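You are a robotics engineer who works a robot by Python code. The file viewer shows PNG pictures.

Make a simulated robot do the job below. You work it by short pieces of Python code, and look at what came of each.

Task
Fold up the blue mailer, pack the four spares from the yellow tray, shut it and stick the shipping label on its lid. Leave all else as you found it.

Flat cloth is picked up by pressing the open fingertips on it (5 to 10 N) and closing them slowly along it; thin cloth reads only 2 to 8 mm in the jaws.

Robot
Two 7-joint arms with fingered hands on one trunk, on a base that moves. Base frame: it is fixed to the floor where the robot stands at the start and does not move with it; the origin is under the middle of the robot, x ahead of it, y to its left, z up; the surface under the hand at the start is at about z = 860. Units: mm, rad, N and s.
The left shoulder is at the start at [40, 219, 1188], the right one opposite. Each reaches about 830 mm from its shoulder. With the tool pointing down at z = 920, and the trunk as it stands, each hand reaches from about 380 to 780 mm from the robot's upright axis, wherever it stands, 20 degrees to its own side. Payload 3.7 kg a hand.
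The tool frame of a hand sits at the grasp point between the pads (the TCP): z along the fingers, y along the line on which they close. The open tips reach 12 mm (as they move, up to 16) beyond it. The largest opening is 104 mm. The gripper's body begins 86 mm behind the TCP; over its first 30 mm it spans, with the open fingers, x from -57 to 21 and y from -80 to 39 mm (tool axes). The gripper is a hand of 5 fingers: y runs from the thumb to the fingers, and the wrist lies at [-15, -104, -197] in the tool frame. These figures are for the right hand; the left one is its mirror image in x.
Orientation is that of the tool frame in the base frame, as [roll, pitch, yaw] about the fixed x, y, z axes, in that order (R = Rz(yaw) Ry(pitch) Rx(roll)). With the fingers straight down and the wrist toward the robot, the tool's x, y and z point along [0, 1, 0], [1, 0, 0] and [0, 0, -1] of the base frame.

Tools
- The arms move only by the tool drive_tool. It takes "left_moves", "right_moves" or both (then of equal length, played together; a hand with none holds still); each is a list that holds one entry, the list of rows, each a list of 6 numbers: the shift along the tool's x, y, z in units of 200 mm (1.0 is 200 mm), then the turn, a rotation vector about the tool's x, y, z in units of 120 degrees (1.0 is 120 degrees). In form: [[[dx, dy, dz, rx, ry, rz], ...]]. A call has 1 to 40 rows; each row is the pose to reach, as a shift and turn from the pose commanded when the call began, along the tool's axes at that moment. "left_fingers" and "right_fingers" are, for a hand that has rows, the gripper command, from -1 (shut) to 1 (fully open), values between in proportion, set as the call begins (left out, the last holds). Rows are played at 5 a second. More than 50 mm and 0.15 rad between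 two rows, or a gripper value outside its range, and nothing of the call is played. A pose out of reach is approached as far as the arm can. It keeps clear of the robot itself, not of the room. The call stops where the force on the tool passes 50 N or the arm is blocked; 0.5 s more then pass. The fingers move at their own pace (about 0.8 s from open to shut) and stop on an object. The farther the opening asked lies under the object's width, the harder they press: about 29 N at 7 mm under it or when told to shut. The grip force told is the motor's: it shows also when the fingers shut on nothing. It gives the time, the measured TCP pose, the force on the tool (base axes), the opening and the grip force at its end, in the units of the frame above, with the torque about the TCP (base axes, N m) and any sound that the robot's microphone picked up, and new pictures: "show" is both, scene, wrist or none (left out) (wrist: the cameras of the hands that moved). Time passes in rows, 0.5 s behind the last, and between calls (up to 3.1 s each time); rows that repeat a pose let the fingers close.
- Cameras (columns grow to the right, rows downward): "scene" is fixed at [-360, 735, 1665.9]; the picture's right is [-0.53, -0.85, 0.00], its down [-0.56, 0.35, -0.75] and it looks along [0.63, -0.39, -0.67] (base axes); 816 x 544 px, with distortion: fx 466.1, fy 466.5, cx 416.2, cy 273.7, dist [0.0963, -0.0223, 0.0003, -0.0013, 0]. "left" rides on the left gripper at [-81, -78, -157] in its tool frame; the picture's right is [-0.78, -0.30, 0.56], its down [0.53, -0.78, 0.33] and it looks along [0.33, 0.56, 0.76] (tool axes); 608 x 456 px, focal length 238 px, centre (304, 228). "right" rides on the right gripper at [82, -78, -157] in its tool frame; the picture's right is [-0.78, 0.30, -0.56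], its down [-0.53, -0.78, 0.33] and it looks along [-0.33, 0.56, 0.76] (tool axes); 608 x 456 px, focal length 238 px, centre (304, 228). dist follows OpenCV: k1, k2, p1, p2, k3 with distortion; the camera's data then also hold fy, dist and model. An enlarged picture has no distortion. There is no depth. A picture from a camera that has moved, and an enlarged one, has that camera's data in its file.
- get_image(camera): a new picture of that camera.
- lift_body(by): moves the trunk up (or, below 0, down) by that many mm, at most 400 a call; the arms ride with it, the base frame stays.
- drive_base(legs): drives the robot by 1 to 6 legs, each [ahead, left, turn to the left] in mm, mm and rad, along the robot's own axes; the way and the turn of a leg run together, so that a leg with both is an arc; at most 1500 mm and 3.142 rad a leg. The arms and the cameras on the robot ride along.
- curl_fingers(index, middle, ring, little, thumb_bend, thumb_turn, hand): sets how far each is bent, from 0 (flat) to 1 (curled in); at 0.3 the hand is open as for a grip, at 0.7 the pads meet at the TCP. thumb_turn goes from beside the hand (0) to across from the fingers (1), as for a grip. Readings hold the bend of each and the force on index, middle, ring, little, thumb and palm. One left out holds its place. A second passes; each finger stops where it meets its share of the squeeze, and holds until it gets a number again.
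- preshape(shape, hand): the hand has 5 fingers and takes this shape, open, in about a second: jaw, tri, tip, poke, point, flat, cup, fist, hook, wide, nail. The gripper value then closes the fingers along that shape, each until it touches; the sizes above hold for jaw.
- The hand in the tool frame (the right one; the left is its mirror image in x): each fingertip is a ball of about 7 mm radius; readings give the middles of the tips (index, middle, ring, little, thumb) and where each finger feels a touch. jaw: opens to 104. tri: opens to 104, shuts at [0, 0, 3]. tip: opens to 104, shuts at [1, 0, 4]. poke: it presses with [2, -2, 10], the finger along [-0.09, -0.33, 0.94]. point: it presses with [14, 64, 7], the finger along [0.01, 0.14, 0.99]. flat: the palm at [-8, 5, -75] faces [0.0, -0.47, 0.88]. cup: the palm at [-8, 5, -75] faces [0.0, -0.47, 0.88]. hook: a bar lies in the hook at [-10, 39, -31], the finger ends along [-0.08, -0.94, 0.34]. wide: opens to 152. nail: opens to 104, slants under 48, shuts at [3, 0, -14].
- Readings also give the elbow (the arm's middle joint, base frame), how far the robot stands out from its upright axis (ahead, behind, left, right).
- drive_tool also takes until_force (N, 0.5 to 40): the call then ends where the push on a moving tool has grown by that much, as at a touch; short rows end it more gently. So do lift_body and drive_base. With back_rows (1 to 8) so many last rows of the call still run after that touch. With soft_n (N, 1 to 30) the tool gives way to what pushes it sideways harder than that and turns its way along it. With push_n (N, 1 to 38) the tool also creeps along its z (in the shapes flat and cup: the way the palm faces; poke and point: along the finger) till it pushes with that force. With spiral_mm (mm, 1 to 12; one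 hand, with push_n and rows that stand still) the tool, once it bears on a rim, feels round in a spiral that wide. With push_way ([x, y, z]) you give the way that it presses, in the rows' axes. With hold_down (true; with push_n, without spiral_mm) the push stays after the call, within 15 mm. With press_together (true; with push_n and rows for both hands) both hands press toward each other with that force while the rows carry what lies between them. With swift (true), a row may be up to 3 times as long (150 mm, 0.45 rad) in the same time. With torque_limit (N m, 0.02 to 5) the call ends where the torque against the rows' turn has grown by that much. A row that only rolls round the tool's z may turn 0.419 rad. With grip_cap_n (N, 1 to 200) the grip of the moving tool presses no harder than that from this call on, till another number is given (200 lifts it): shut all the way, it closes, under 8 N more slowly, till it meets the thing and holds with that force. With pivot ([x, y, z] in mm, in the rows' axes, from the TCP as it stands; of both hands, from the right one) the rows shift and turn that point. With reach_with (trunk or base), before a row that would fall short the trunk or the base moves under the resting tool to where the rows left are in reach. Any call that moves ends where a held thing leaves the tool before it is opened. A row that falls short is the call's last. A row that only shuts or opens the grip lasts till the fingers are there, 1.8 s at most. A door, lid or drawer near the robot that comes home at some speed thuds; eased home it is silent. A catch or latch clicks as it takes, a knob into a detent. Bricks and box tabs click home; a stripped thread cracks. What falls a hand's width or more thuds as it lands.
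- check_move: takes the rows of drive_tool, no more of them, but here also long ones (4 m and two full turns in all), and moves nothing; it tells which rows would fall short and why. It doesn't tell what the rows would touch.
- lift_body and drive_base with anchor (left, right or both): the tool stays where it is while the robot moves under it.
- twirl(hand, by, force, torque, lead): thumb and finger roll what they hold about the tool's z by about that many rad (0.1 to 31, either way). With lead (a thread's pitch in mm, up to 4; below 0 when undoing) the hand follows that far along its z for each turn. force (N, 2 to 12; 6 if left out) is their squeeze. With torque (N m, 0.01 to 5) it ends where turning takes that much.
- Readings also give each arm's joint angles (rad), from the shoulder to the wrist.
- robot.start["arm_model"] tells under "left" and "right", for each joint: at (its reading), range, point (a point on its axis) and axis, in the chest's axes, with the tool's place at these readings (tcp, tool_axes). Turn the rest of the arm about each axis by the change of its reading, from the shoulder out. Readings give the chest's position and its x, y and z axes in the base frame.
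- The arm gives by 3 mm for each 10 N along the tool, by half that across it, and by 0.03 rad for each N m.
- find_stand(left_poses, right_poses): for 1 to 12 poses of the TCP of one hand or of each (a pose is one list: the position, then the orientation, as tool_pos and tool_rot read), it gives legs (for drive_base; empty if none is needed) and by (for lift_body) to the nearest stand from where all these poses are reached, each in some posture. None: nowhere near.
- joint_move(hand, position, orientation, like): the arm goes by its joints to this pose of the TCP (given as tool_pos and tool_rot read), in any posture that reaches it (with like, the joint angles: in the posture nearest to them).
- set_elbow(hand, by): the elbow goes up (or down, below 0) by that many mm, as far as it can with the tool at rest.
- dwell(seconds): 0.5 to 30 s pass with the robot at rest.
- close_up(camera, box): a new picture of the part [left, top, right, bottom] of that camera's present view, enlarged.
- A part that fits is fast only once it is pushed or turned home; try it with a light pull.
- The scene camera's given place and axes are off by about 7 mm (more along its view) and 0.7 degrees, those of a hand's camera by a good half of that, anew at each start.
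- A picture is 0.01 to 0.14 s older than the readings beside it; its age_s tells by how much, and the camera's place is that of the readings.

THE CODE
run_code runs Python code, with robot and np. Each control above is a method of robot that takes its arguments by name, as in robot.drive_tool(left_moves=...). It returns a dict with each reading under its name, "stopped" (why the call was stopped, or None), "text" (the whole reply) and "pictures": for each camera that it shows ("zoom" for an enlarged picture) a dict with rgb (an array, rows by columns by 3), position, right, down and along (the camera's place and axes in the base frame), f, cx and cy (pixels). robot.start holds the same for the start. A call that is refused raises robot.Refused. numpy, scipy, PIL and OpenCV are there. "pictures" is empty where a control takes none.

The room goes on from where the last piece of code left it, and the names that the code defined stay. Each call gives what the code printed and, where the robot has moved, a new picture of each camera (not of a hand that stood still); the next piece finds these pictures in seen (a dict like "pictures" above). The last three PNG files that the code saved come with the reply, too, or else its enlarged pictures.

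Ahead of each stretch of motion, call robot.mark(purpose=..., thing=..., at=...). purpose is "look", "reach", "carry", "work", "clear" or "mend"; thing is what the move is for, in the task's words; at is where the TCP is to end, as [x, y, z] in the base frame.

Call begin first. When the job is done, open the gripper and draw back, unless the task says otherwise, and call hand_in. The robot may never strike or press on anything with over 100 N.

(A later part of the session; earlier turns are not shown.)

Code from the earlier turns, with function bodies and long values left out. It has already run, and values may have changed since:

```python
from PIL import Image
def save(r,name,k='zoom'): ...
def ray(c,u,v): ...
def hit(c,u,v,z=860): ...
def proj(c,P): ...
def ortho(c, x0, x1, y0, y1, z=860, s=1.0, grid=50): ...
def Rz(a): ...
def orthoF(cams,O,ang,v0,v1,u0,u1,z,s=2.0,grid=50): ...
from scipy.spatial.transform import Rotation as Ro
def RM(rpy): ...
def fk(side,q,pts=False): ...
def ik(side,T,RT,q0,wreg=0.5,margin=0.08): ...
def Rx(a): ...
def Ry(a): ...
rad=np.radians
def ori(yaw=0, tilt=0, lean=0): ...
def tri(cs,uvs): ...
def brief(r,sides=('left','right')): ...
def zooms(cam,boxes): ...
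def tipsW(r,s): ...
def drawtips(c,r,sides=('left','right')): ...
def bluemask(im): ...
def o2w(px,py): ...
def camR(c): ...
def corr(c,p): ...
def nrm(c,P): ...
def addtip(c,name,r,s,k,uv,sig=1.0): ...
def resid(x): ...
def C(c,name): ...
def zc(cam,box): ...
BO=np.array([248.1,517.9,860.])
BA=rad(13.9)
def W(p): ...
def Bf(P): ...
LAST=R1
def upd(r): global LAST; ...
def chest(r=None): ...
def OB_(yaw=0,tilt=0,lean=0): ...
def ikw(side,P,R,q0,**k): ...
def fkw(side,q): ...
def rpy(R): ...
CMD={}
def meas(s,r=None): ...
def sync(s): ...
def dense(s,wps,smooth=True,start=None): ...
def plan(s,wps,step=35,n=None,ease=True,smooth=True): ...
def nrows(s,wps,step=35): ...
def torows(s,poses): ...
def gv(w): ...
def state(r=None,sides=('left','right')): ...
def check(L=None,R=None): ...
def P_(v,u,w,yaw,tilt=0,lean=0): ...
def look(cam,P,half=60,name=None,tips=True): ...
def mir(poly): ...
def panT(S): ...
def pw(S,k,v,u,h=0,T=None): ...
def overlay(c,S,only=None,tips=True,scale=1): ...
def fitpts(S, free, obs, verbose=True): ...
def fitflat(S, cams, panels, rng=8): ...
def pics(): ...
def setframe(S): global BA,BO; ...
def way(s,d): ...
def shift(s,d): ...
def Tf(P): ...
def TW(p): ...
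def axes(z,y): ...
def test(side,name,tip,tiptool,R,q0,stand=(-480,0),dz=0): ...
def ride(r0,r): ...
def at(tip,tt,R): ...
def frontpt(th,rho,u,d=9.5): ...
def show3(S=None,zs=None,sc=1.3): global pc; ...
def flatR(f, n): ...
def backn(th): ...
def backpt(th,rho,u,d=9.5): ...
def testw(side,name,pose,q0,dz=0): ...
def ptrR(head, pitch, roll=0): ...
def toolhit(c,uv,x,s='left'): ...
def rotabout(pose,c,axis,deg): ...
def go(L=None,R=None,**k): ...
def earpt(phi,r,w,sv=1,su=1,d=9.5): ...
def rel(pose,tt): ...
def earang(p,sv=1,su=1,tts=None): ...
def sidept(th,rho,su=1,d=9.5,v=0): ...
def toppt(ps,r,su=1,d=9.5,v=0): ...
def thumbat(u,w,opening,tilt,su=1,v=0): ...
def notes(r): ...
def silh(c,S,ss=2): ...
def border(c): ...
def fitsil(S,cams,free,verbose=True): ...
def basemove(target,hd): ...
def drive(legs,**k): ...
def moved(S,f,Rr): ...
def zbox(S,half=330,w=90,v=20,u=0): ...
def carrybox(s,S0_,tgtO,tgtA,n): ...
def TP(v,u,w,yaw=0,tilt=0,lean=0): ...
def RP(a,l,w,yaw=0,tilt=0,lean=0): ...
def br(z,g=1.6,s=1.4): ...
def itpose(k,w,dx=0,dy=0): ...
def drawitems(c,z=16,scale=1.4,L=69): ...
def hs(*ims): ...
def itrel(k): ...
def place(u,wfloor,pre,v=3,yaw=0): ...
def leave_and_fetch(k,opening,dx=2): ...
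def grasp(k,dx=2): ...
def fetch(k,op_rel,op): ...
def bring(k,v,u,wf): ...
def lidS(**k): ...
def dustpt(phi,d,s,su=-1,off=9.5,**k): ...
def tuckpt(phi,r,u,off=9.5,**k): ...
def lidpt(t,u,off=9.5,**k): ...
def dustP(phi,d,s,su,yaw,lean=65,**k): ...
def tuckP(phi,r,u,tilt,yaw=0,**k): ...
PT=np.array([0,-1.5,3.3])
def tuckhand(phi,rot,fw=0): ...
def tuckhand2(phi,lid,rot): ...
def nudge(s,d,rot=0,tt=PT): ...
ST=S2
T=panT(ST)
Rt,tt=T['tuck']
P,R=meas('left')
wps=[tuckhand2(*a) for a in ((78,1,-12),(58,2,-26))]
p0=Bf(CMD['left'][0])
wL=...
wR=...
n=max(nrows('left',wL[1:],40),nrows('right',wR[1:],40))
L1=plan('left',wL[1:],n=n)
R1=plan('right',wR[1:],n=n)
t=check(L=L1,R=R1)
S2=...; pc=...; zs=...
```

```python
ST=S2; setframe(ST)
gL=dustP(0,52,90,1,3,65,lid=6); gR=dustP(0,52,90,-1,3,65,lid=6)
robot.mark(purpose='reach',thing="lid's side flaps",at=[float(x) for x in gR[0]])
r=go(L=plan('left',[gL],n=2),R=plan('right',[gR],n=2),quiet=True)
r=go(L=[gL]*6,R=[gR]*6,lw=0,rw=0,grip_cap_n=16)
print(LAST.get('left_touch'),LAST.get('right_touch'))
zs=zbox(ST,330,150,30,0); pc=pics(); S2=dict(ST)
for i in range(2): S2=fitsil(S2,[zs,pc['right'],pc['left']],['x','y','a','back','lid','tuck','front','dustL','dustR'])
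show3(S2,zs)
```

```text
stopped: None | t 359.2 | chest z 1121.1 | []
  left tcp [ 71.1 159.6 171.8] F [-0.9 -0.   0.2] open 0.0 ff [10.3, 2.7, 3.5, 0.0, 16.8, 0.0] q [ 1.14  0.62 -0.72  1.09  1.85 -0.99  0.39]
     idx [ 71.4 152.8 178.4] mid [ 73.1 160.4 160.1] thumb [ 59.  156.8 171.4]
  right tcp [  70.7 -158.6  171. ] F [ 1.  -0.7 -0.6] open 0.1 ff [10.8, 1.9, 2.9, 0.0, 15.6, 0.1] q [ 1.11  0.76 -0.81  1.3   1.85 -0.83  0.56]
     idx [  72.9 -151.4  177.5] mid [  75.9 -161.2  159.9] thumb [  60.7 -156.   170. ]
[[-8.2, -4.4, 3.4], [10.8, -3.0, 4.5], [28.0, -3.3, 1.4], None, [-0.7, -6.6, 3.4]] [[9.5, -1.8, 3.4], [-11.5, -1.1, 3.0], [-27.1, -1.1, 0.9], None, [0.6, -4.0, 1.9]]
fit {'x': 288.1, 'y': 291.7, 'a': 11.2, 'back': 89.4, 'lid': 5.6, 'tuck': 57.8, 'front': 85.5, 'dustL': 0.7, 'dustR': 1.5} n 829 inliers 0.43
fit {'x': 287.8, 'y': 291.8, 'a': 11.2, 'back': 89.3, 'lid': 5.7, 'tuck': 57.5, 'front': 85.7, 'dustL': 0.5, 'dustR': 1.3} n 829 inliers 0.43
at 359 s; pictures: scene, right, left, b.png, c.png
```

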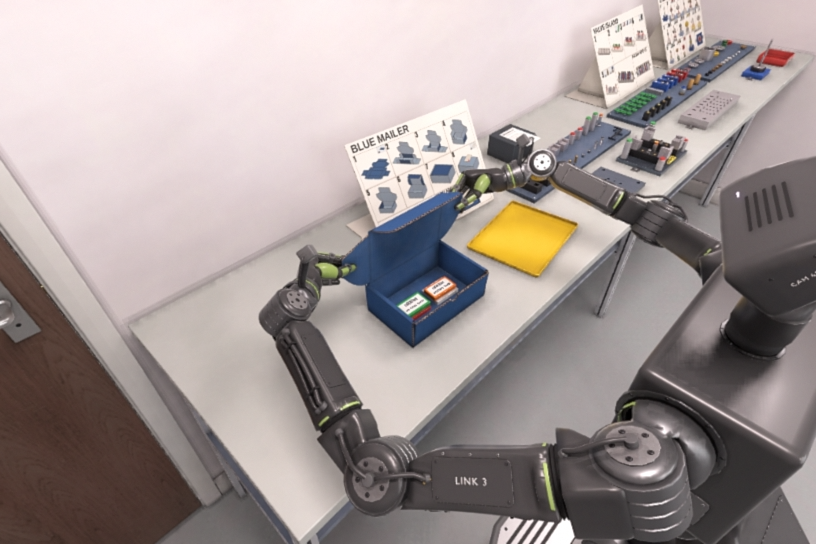

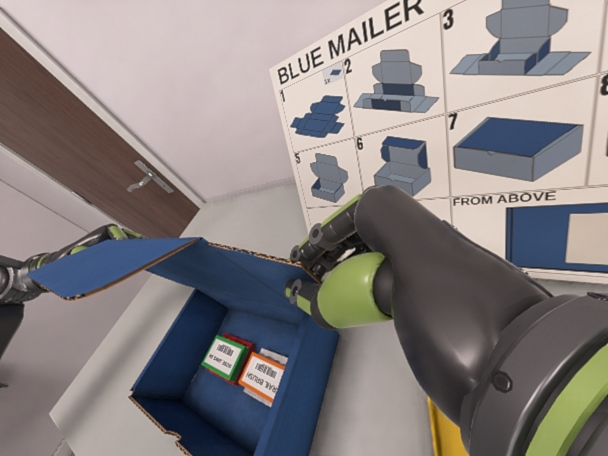

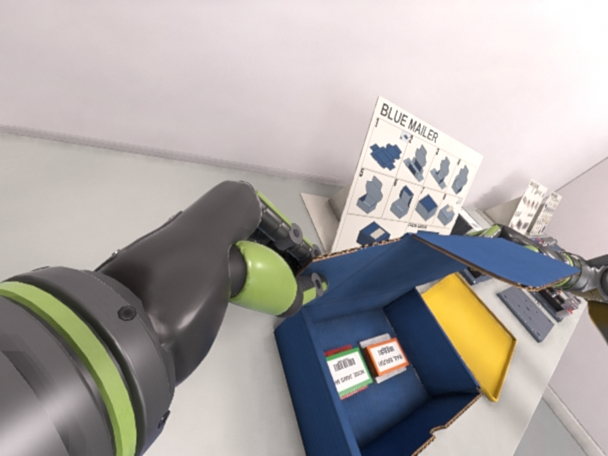

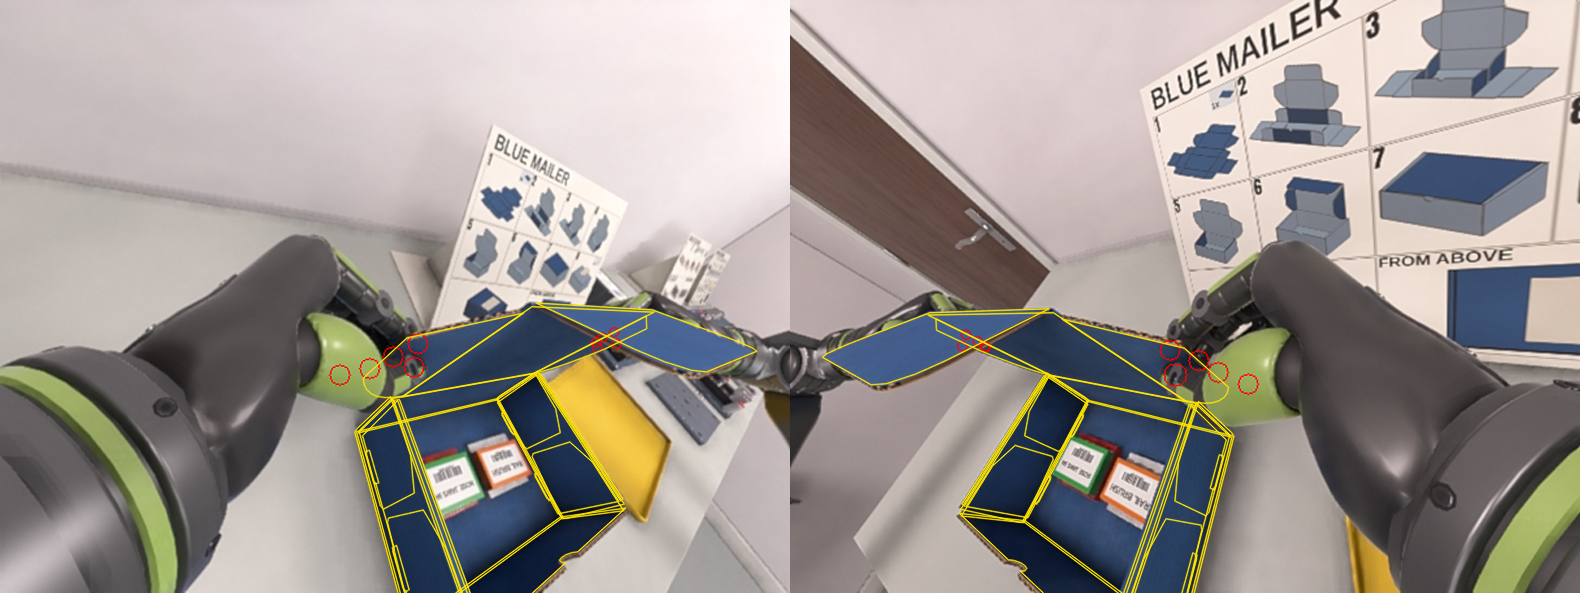

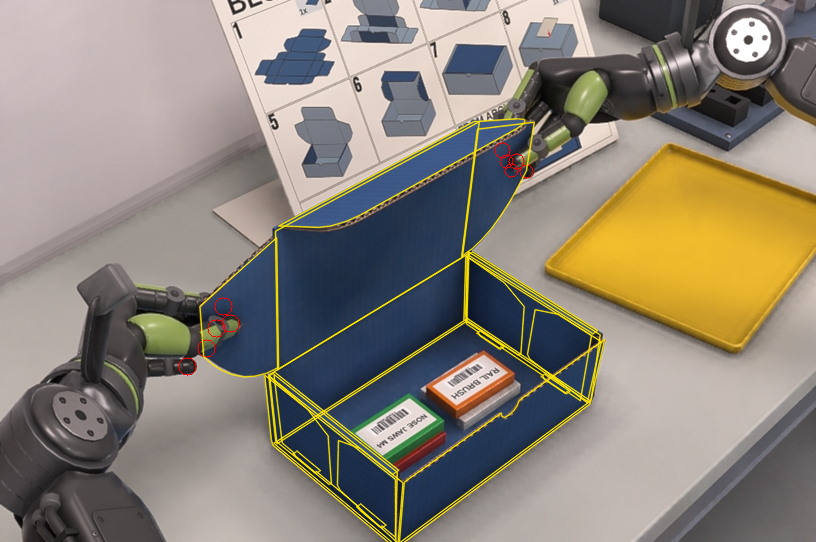

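```python
ST=S2; setframe(ST)
PTs={'left':np.array([0,-4.5,3.]),'right':np.array([0,-3,3.])}; NM={'left':'dustL','right':'dustR'}; SU={'left':1,'right':-1}
T=panT(ST); pinD={}; Rd0={}
for s in NM:
    Rt,tt=T[NM[s]]; P,R=meas(s); pinD[s]=Rt.T@(P+R@PTs[s]-tt); Rd0[s]=CMD[s][1]; print(s,np.round(pinD[s]-[157.5,SU[s]*106.3,0],1),np.round(CMD[s][0]-P,1))
def dusthand(s,phi,lid,yaw,pitch=0,S=None):
    S=dict(S or ST); S[NM[s]]=phi; S['lid']=lid
    A=rad(S['a']); R=Ro.from_rotvec(Rz(A)@np.array([0,-1,0])*rad(pitch)).as_matrix()@Rz(rad(SU[s]*yaw)+A-BA)@Rd0[s]
    return (pw(S,NM[s],pinD[s][0],pinD[s][1],0)-R@PTs[s],R)
keys=((6,5,7),(13,4,15),(22,3,23),(36,2,32),(52,1,42),(68,0.5,51),(82,0.5,58),(95,0.5,64))
wL=[dusthand('left',*k) for k in keys]; wR=[dusthand('right',*k) for k in keys]
L1=plan('left',wL,n=13); R1=plan('right',wR,n=13)
print([np.round(Bf(p[0])).tolist() for p in wR]); t=check(L=L1,R=R1)
testw('left','',wL[-1],LAST['left_joint angles']); testw('right','',wR[-1],LAST['right_joint angles'])
```

```text
left [88.5 50.8  0.7] [-1.1 -1.5  0.3]
right [ 87.7 -49.8  -0.1] [-1.1  0.1  1.1]
[[68.0, -159.0, 171.0], [63.0, -158.0, 171.0], [57.0, -156.0, 171.0], [47.0, -150.0, 171.0], [38.0, -141.0, 171.0], [31.0, -129.0, 172.0], [28.0, -117.0, 172.0], [27.0, -106.0, 172.0]]
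every row is in reach
left fingertips at the last pose, as now bent (base frame): [[302.0, 401.0, 1040.0], [293.0, 406.0, 1022.0], [285.0, 409.0, 1007.0], [268.0, 414.0, 999.0], [294.0, 391.0, 1033.0]]
right fingertips at the last pose, as now bent (base frame): [[343.0, 195.0, 1037.0], [336.0, 187.0, 1019.0], [329.0, 182.0, 1006.0], [314.0, 172.0, 996.0], [332.0, 201.0, 1030.0]]
left  [ 0.83  0.34 -0.72  1.96 -0.11 -1.54  2.13] err 0.0 0.0 elbow [-317.  304.   69.] wrist [-186.  106.  242.]
right  [ 0.87  0.36 -0.78  1.99 -0.16 -1.66  2.23] err 0.0 0.0 elbow [-283. -326.   76.] wrist [-185. -104.  241.]
at 359 s; pictures: scene
```

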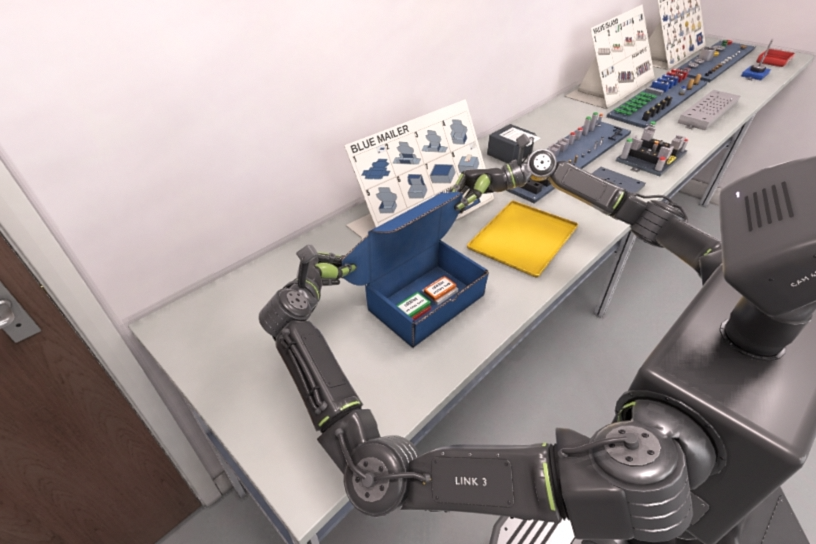

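```python
robot.mark(purpose='work',thing="lid's side flaps",at=[float(x) for x in wR[-1][0]])
r=go(L=L1,R=R1)
print(LAST.get('left_touch'),LAST.get('right_touch'))
zs=zbox(ST,300,150,20,0); pc=pics(); S2=lidS(dustL=90,dustR=90,lid=2)
for i in range(2): S2=fitsil(S2,[zs,pc['right'],pc['left']],['x','y','a','back','lid','tuck','dustL','dustR'])
show3(S2,zs)
```

```text
stopped: None | t 362.3 | chest z 1119.1 | []
  left tcp [ 27.9 114.1 174. ] F [-0.1  8.9 -1. ] open 0.0 ff [16.6, 8.6, 1.1, 0.1, 16.4, 0.0] q [ 0.98  0.48 -0.91  1.97 -0.   -1.57  2.34]
     idx [ 33.9 116.8 174.3] mid [ 29.3 117.7 162.7] thumb [ 25.1 105.6 172.6]
  right tcp [  28.1 -112.6  173.1] F [-0.7 -8.5  2.8] open 0.3 ff [19.9, 6.2, 0.4, 0.0, 15.8, 0.0] q [ 1.02  0.48 -0.98  2.   -0.04 -1.7   2.42]
     idx [  34.4 -115.6  172.1] mid [  28.8 -117.8  161.9] thumb [  26.8 -104.   172.9]
[[-1.8, 1.7, 5.6], [9.4, 1.5, 9.3], [25.8, -6.6, 1.1], None, [-0.5, -11.3, -19.3]] [[2.1, 2.9, 5.4], [-6.5, 3.3, 7.4], [-25.9, -4.6, 2.1], None, [0.1, -10.1, -19.5]]
fit {'x': 293.6, 'y': 291.6, 'a': 12.2, 'back': 88.7, 'lid': 2.9, 'tuck': 59.3, 'dustL': 81.2, 'dustR': 83.0} n 552 inliers 0.37
fit {'x': 293.8, 'y': 292.0, 'a': 12.1, 'back': 88.6, 'lid': 3.4, 'tuck': 58.3, 'dustL': 81.9, 'dustR': 81.3} n 552 inliers 0.38
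at 362 s; pictures: scene, right, left, b.png, c.png
```

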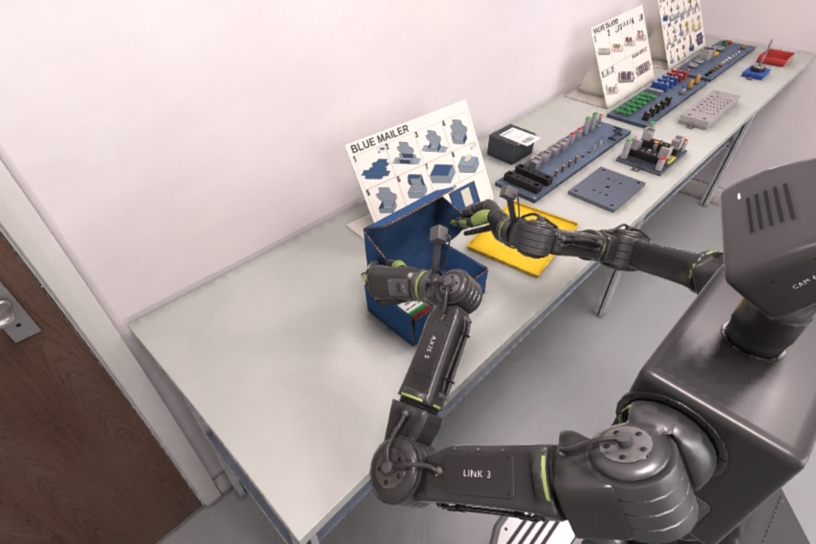

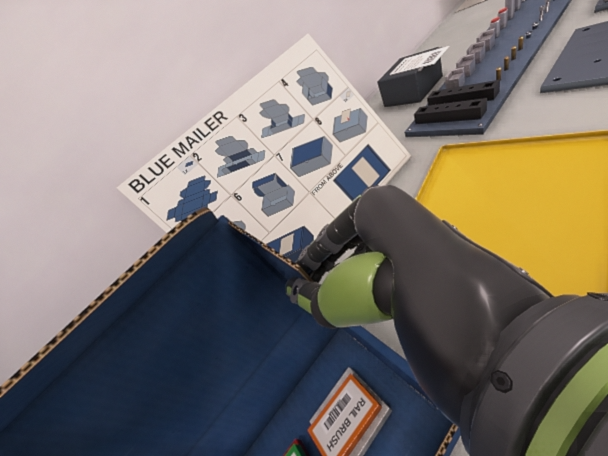

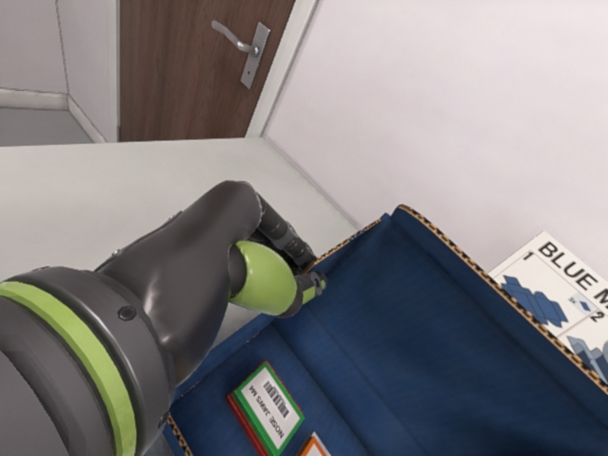

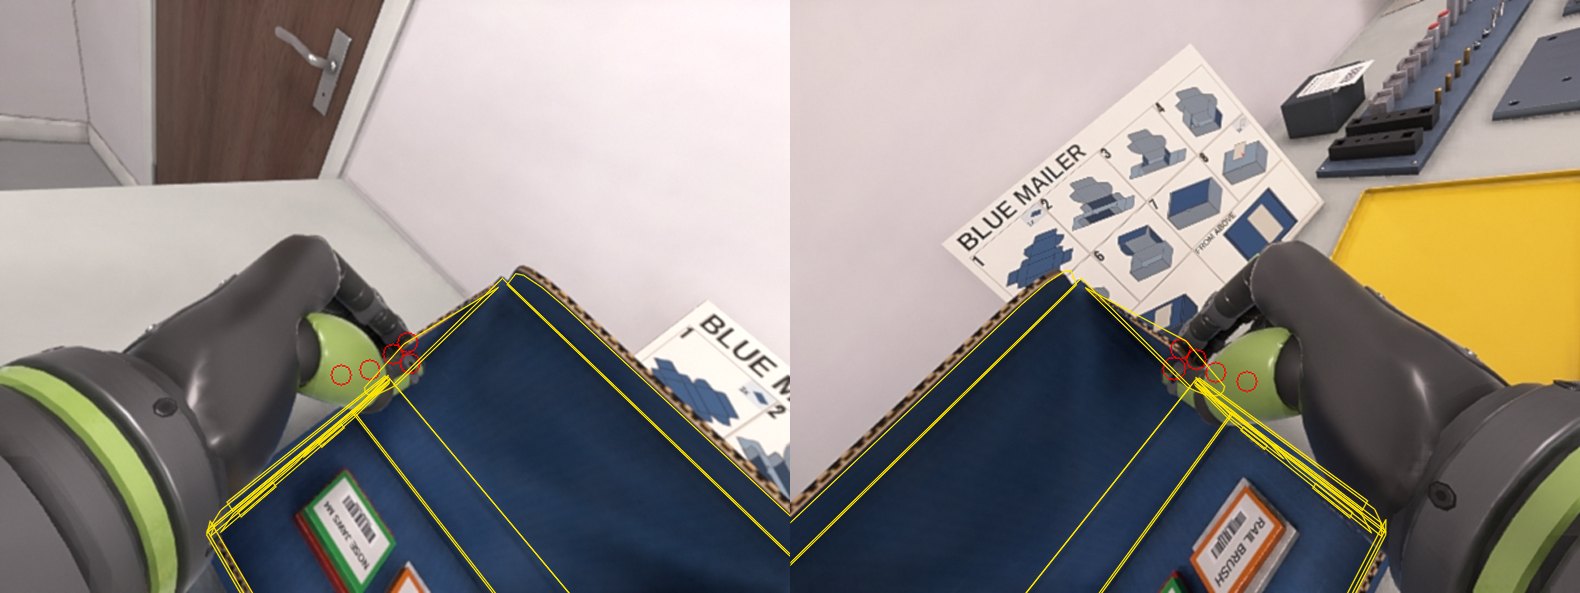

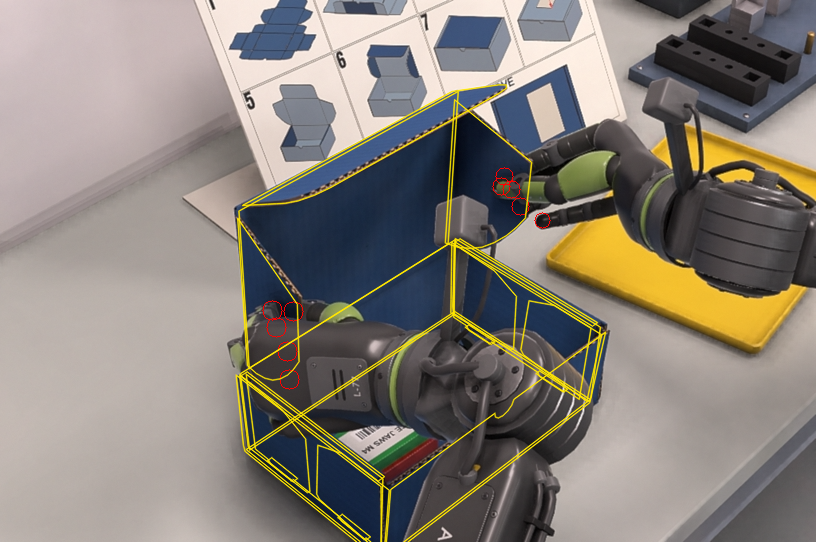

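```python
print([np.round(Bf(CMD[s][0])-Bf(meas(s)[0]),1) for s in NM])
keys=((98,0.5,68),(101,0.5,71.5))
L1=[dusthand('left',*k) for k in keys]; R1=[dusthand('right',*k) for k in keys]
t=check(L=L1,R=R1)
if 'every row' in t:
    r=go(L=L1+[L1[-1]],R=R1+[R1[-1]],lw=0,rw=0,grip_cap_n=10)
    print(LAST.get('left_touch'),LAST.get('right_touch'))
    zs=zbox(ST,300,150,20,0); pc=pics(); S2.update(dustL=92,dustR=92)
    for i in range(2): S2=fitsil(S2,[zs,pc['right'],pc['left']],['x','y','a','back','lid','tuck','dustL','dustR'])
    show3(S2,zs)
```

```text
[array([-1.1, -6.9, -1.6]), array([-1. ,  6.7, -1.5])]
every row is in reach
left fingertips at the last pose, as now bent (base frame): [[301.0, 402.0, 1033.0], [295.0, 402.0, 1021.0], [284.0, 400.0, 1009.0], [268.0, 405.0, 999.0], [296.0, 389.0, 1032.0]]
right fingertips at the last pose, as now bent (base frame): [[341.0, 195.0, 1030.0], [335.0, 192.0, 1019.0], [326.0, 190.0, 1006.0], [311.0, 180.0, 996.0], [333.0, 206.0, 1030.0]]
stopped: None | t 363.3 | chest z 1119.9 | []
  left tcp [ 28.8 108.  173. ] F [ 0.4  6.7 -1.5] open 0.0 ff [14.4, 2.0, 0.0, 0.0, 10.0, 0.0] q [ 1.    0.38 -0.94  1.92 -0.12 -1.72  2.39]
     idx [ 37.  110.4 175.8] mid [ 29.7 111.7 161.6] thumb [ 28.7  97.5 172.9]
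  right tcp [  27.7 -105.5  171.6] F [ 0.3 -5.6  0.3] open 0.0 ff [14.0, 0.9, 0.3, 0.0, 8.7, 0.1] q [ 1.04  0.38 -1.01  1.94 -0.13 -1.84  2.47]
     idx [  38.5 -110.   175.8] mid [  26.3 -110.4  160.7] thumb [ 27.3 -97.4 170.7]
[[-6.7, 1.8, 5.8], [10.2, -1.1, 5.9], None, None, [-1.0, -4.4, 0.3]] [[8.3, 4.4, 6.5], [-9.9, -0.6, 5.2], None, None, [-0.8, -5.2, -4.6]]
fit {'x': 297.6, 'y': 292.6, 'a': 11.7, 'back': 92.9, 'lid': -3.1, 'tuck': 57.9, 'dustL': 91.2, 'dustR': 88.5} n 568 inliers 0.3
fit {'x': 297.3, 'y': 292.8, 'a': 11.6, 'back': 93.2, 'lid': -3.6, 'tuck': 55.6, 'dustL': 91.4, 'dustR': 86.2} n 568 inliers 0.3
at 363 s; pictures: scene, right, left, b.png, c.png
```

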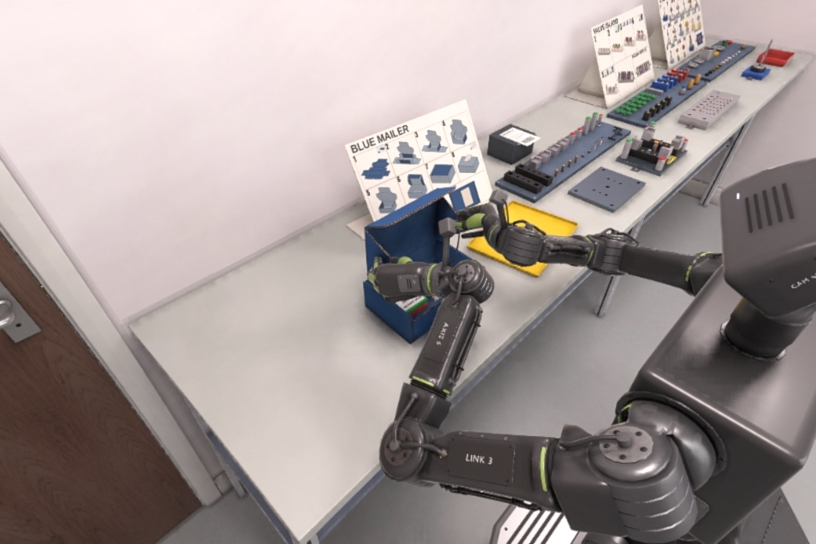

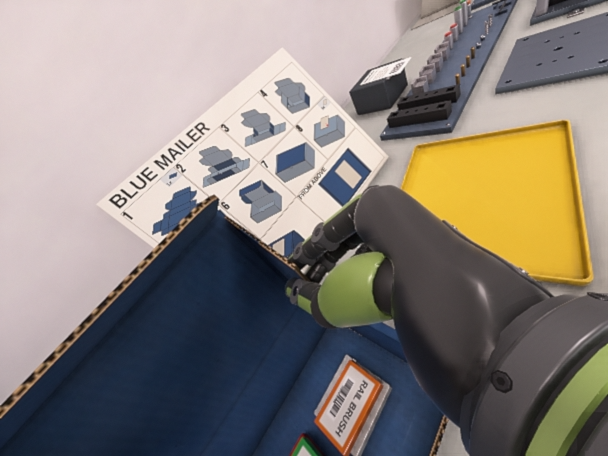

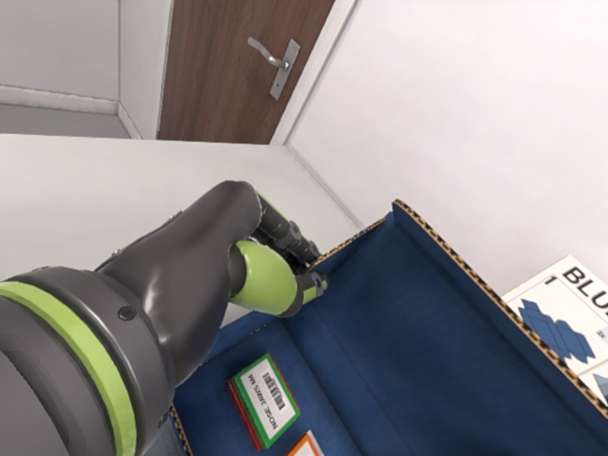

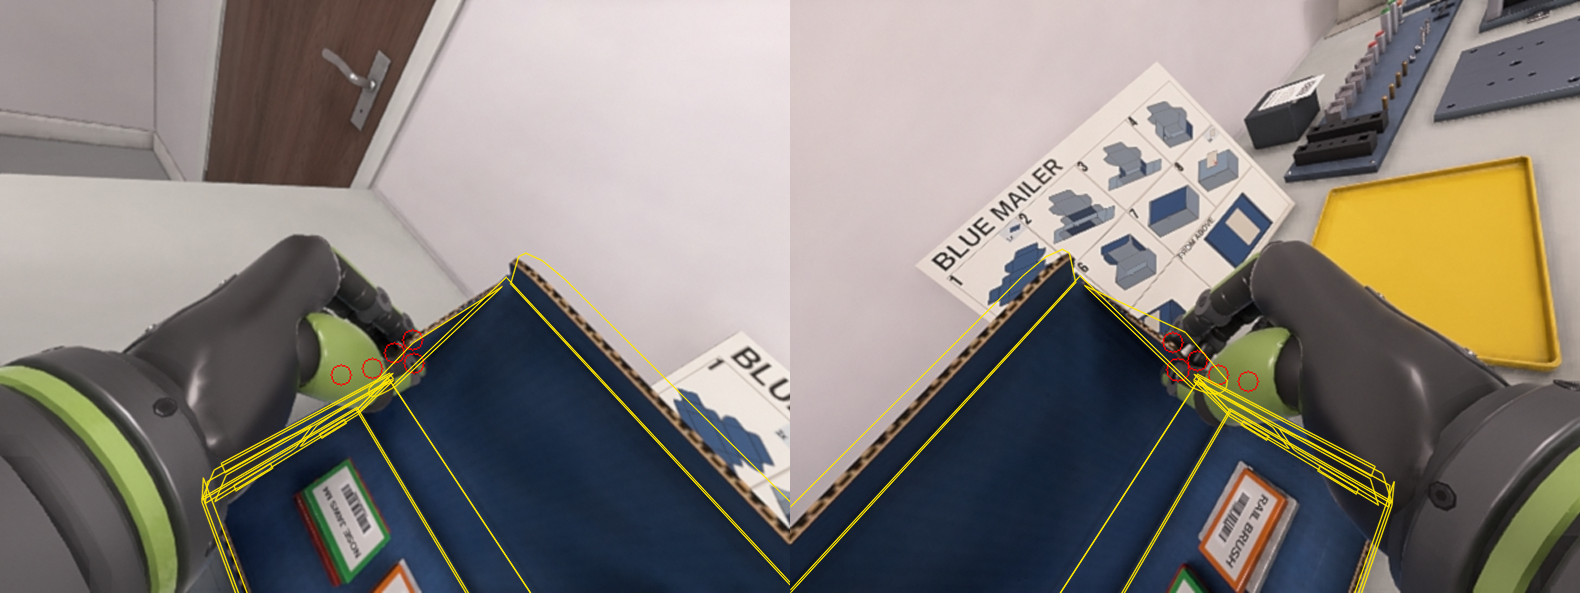

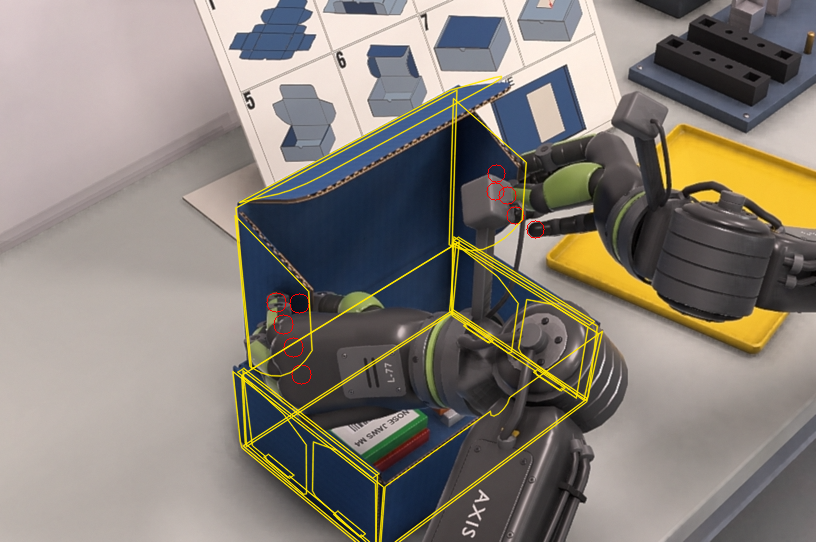

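```python
S2.update(dustL=92.5,dustR=92.5,tuck=58.5,back=90.5,lid=0)
for i in range(2): S2=fitsil(S2,[zs,pc['right'],pc['left']],['x','y','a','lid'])
z1=look('scene',pw(S2,'base',50,110,95),70); z2=look('scene',pw(S2,'base',50,-110,110),70)
z3=look('left',pw(S2,'base',50,-110,110),80); z4=look('right',pw(S2,'base',50,110,110),80)
Image.fromarray(hs(br(z1,1.4,1),br(z2,1.4,1))).save('a.png')
Image.fromarray(hs(br(z3,1.8,1.3),br(z4,1.8,1.3))).save('b.png')
Image.fromarray(overlay(zs,S2)).save('c.png')
```

```text
fit {'x': 291.3, 'y': 291.8, 'a': 11.6, 'lid': -1.7} n 552 inliers 0.25
fit {'x': 288.2, 'y': 291.4, 'a': 11.5, 'lid': -3.0} n 552 inliers 0.26
at 363 s; pictures: a.png, b.png, c.png
```

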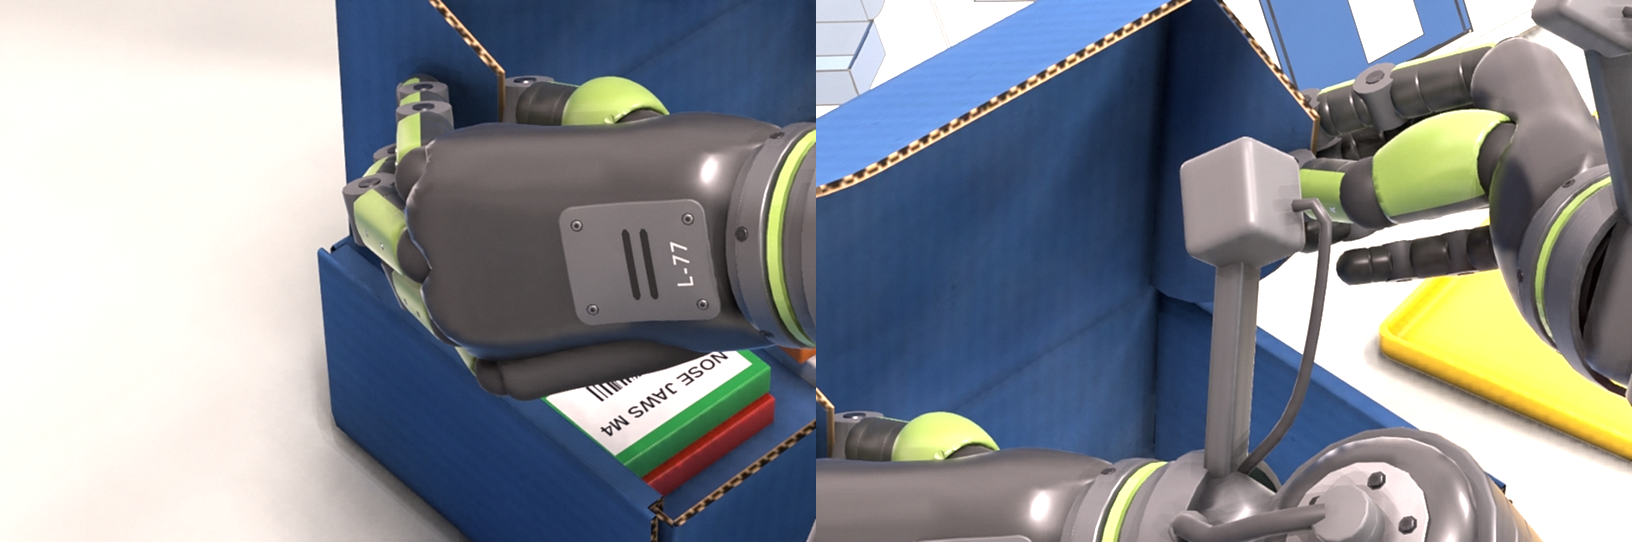

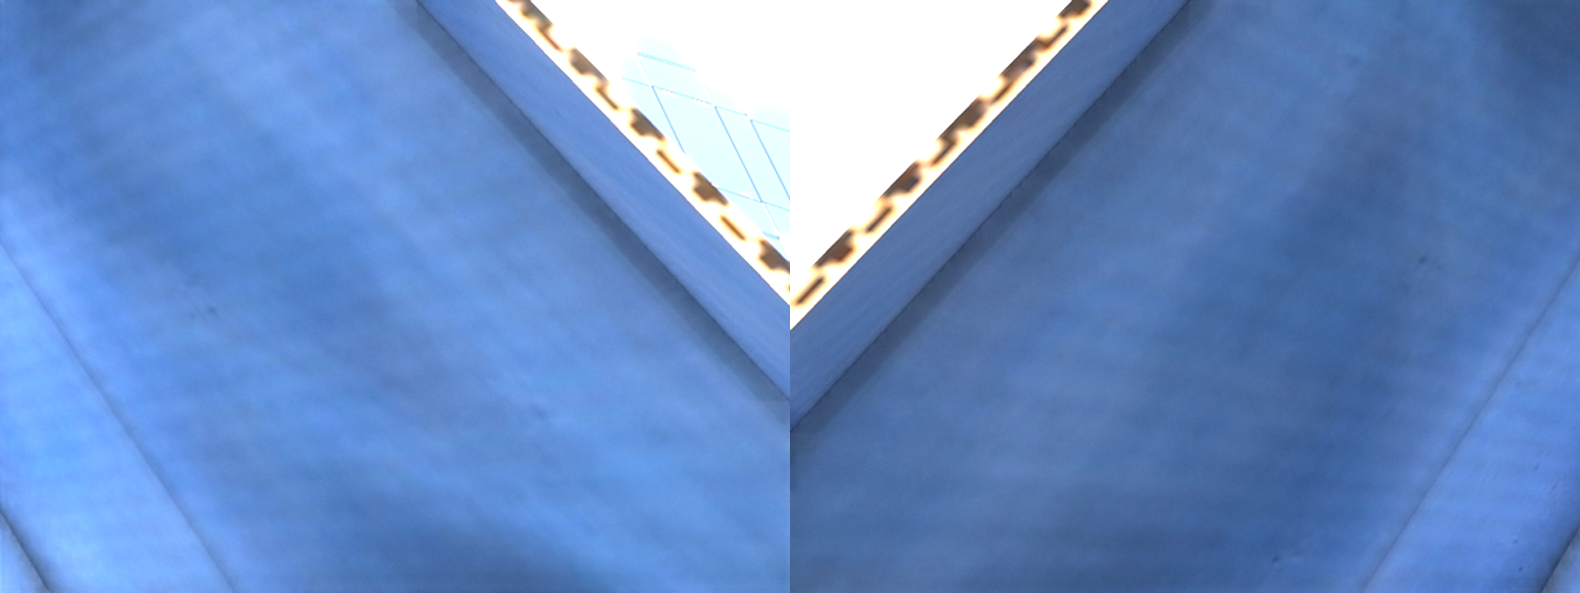

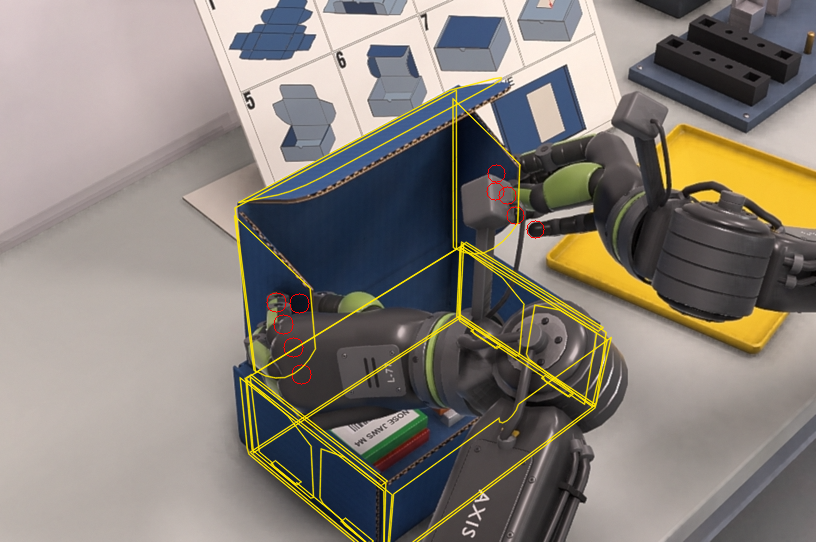

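```python
S2.update(x=299,y=293,a=11.7,dustL=92.5,dustR=92.5,tuck=58.5,back=90.5,lid=3.5)
for i in range(2): S2=fitsil(S2,[zs],['x','y','a','lid','back'])
show3(S2,zs)
ST=S2; setframe(ST); state()
T=panT(ST); pinC={}; Rd0={}
for s in NM:
    Rt,tt=T['lid']; P,R=meas(s); print(s,np.round(Rt.T@(P+R@PTs[s]-tt)-[157.5,0,0],1)); P,R=CMD[s]; pinC[s]=Rt.T@(P+R@PTs[s]-tt); Rd0[s]=R; print(np.round(pinC[s]-[157.5,0,0],1))
print(Tf(BO))
```

```text
fit {'x': 303.7, 'y': 290.2, 'a': 11.7, 'lid': 0.9, 'back': 91.7} n 460 inliers 0.39
fit {'x': 303.7, 'y': 290.3, 'a': 11.6, 'lid': 0.5, 'back': 91.9} n 460 inliers 0.39
stopped: None | t 363.3 | chest z 1119.9 | []
  left tcp [ 14.3 112.4 173. ] F [ 0.5  6.7 -1.5] open 0.0 ff [14.4, 2.0, 0.0, 0.0, 10.0, 0.0] q [ 1.    0.38 -0.94  1.92 -0.12 -1.72  2.39]
     idx [ 22.6 114.8 175.8] mid [ 15.3 116.2 161.6] thumb [ 14.2 101.9 172.9]
  right tcp [  11.8 -101.   171.6] F [ 0.3 -5.6  0.3] open 0.0 ff [14.0, 0.9, 0.3, 0.0, 8.7, 0.1] q [ 1.04  0.38 -1.01  1.94 -0.13 -1.84  2.47]
     idx [  22.5 -105.6  175.8] mid [  10.3 -105.9  160.7] thumb [ 11.3 -93.  170.7]
left [ 91.7 107.2  54.4]
[ 91.2 101.1  56.6]
right [ 90.4 -97.3  56.5]
[ 90.4 -92.3  57. ]
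[  -0.74294788 -234.29011836    0.        ]
at 363 s; pictures: b.png, c.png
```

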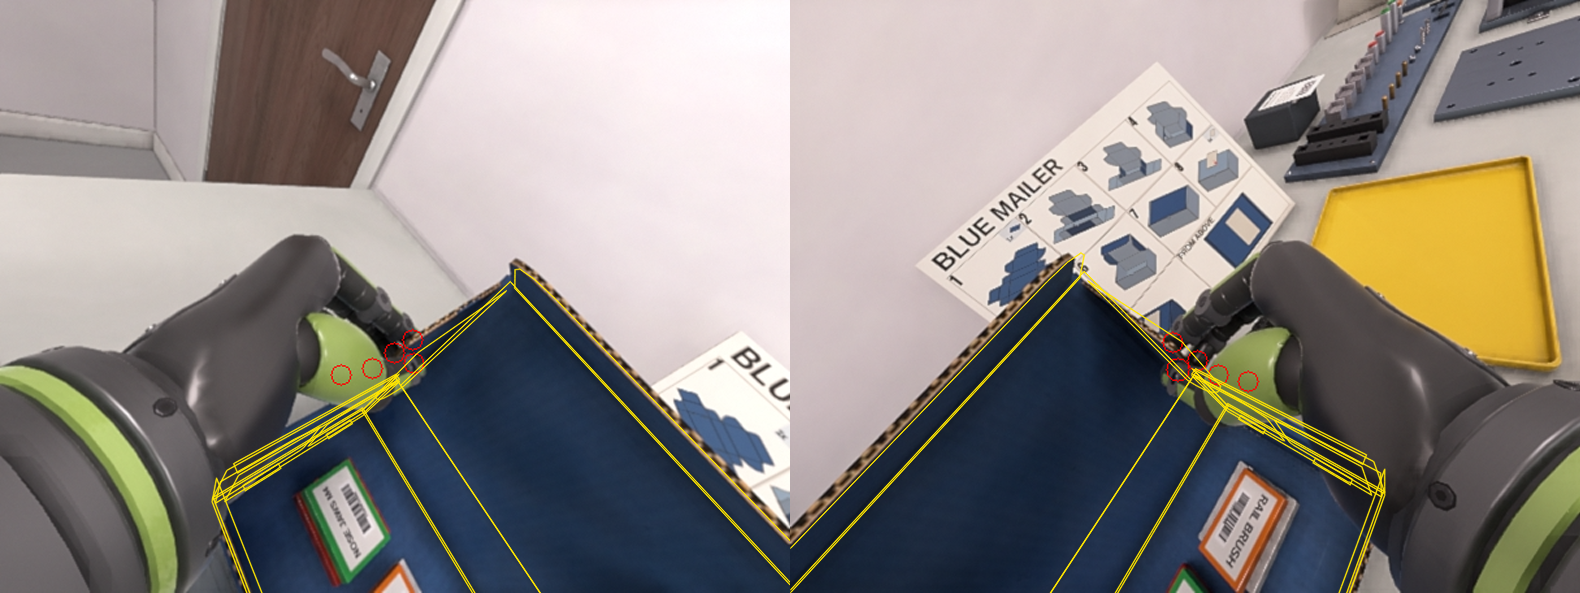

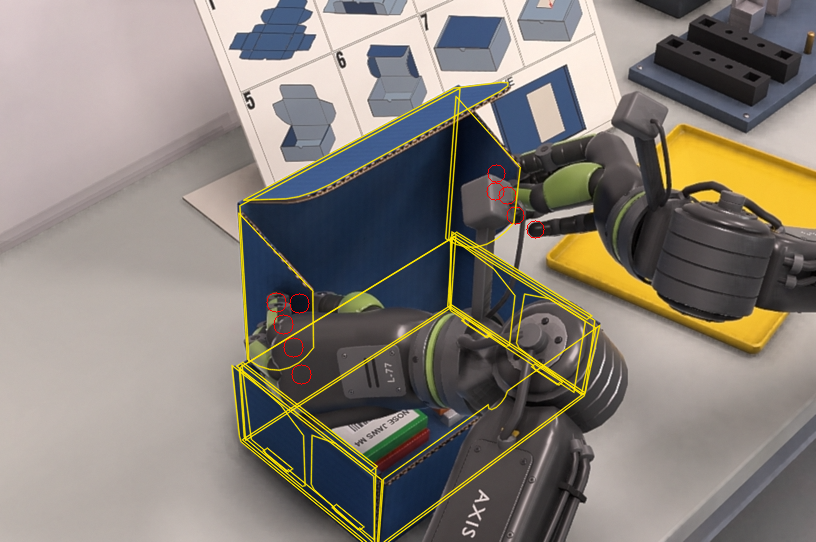

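```python
ST.update(x=299,y=293.3,a=11.6,back=91,lid=1.5); setframe(ST)
T=panT(ST)
for s in NM:
    Rt,tt=T['lid']; P,R=CMD[s]; pinC[s]=Rt.T@(P+R@PTs[s]-tt); print(s,np.round(pinC[s]-[157.5,0,0],1))
O1=TW((-80,-228,0))
def lidhands(lid,f):
    S=lidS(lid=lid); S['x'],S['y']=(BO+(O1-BO)*f)[:2]; S['a']=ST['a']+(13.9-ST['a'])*f
    out=[]
    for s in ('left','right'):
        R=Rz(rad(S['a']-ST['a']))@Rd0[s]; out.append((pw(S,'lid',*pinC[s])-R@PTs[s],R))
    return out,S
ks=((4,0),(8,0),(12,.02),(16,.08),(20,.2),(23,.36),(26,.54),(28,.72),(29.5,.87),(30,.96),(30,1))
L1=[lidhands(*k)[0][0] for k in ks]; R1=[lidhands(*k)[0][1] for k in ks]; S1=lidhands(30,1)[1]
t=check(L=L1,R=R1)
for nm,p in (('left',L1[-1]),('right',R1[-1])): testw(nm,'',p,LAST[nm+'_joint angles'])
```

```text
left [91.1 97.2 53.8]
right [ 90.3 -96.2  54.2]
every row is in reach
left fingertips at the last pose, as now bent (base frame): [[191.0, 377.0, 998.0], [183.0, 377.0, 983.0], [172.0, 375.0, 969.0], [155.0, 379.0, 961.0], [185.0, 363.0, 994.0]]
right fingertips at the last pose, as now bent (base frame): [[242.0, 173.0, 996.0], [231.0, 169.0, 981.0], [221.0, 167.0, 966.0], [208.0, 156.0, 958.0], [228.0, 182.0, 991.0]]
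left  [ 0.74  0.37 -0.98  2.29 -0.38 -1.97  2.34] err 0.0 0.0 elbow [-349.  309.   45.] wrist [-308.   65.  204.]
right  [ 0.71  0.34 -0.95  2.29 -0.42 -1.97  2.3 ] err 0.0 0.0 elbow [-329. -319.   37.] wrist [-302.  -78.  203.]
at 363 s; pictures: scene
```

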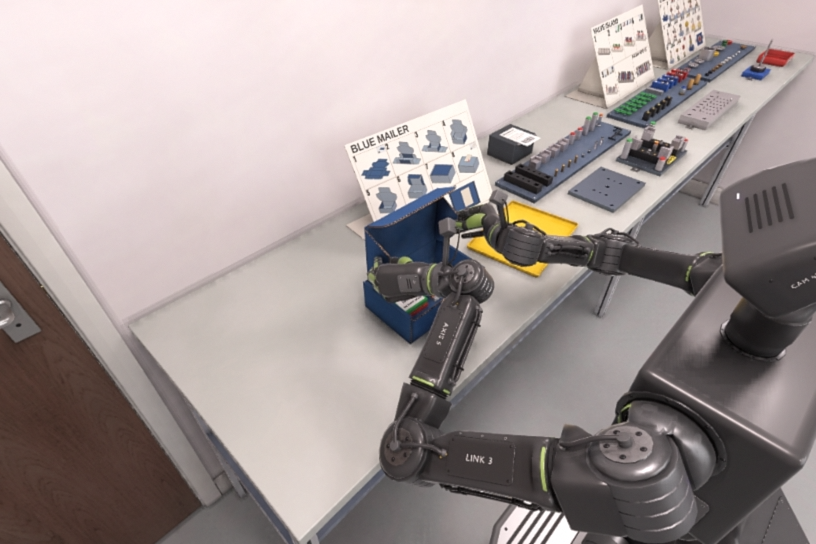

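```python
O1=BO+Rz(BA)@np.array([-12,0,0])
ks=((4,0),(8,.1),(12,.25),(16,.4),(20,.55),(24,.7),(28,.85),(31,1))
L1=[lidhands(*k)[0][0] for k in ks]; R1=[lidhands(*k)[0][1] for k in ks]; S1=lidhands(31,1)[1]
t=check(L=L1,R=R1)
if 'every row' in t:
    robot.mark(purpose='work',thing='lid of the blue mailer',at=[float(x) for x in R1[-1][0]])
    r=go(L=L1,R=R1)
    print(LAST.get('left_touch'),LAST.get('right_touch'))
    zs=zbox(S1,260,110,0,0); pc=pics(); S2=dict(S1)
    for i in range(2): S2=fitsil(S2,[zs,pc['right'],pc['left']],['x','y','a','back','lid'])
    show3(S2,zs)
```

```text
every row is in reach
left fingertips at the last pose, as now bent (base frame): [[253.0, 390.0, 996.0], [244.0, 391.0, 981.0], [233.0, 388.0, 968.0], [216.0, 392.0, 959.0], [247.0, 376.0, 993.0]]
right fingertips at the last pose, as now bent (base frame): [[303.0, 186.0, 994.0], [292.0, 182.0, 979.0], [283.0, 180.0, 965.0], [269.0, 170.0, 956.0], [289.0, 196.0, 989.0]]
stopped: None | t 365.5 | chest z 1118.9 | []
  left tcp [-35.1 104.9 137.1] F [1.9 5.6 3.1] open 0.0 ff [12.1, 1.9, 0.1, 0.0, 9.4, 0.0] q [ 0.88  0.4  -1.02  2.09 -0.24 -1.83  2.47]
     idx [-25.7 108.4 141.5] mid [-33.  109.  124.4] thumb [-35.5  94.6 135.5]
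  right tcp [ -27.7 -104.3  133.2] F [-0.3 -4.3  1.8] open 0.2 ff [12.3, 0.6, 0.0, 0.0, 9.0, 0.0] q [ 0.92  0.45 -1.07  2.1  -0.2  -1.85  2.52]
     idx [ -15.6 -109.2  137.8] mid [ -26.8 -109.2  123.1] thumb [-29.1 -94.6 130.9]
[[-7.9, 2.6, 6.9], [9.7, -1.1, 5.6], None, None, [1.0, -4.3, 0.0]] [[8.9, 4.5, 7.2], [-8.8, -0.3, 5.6], None, None, [-3.2, -5.2, -2.7]]
fit {'x': 285.1, 'y': 288.7, 'a': 14.1, 'back': 90.2, 'lid': 27.9} n 874 inliers 0.47
fit {'x': 285.0, 'y': 288.8, 'a': 14.1, 'back': 90.1, 'lid': 27.9} n 874 inliers 0.47
at 365 s; pictures: scene, right, left, b.png, c.png
```

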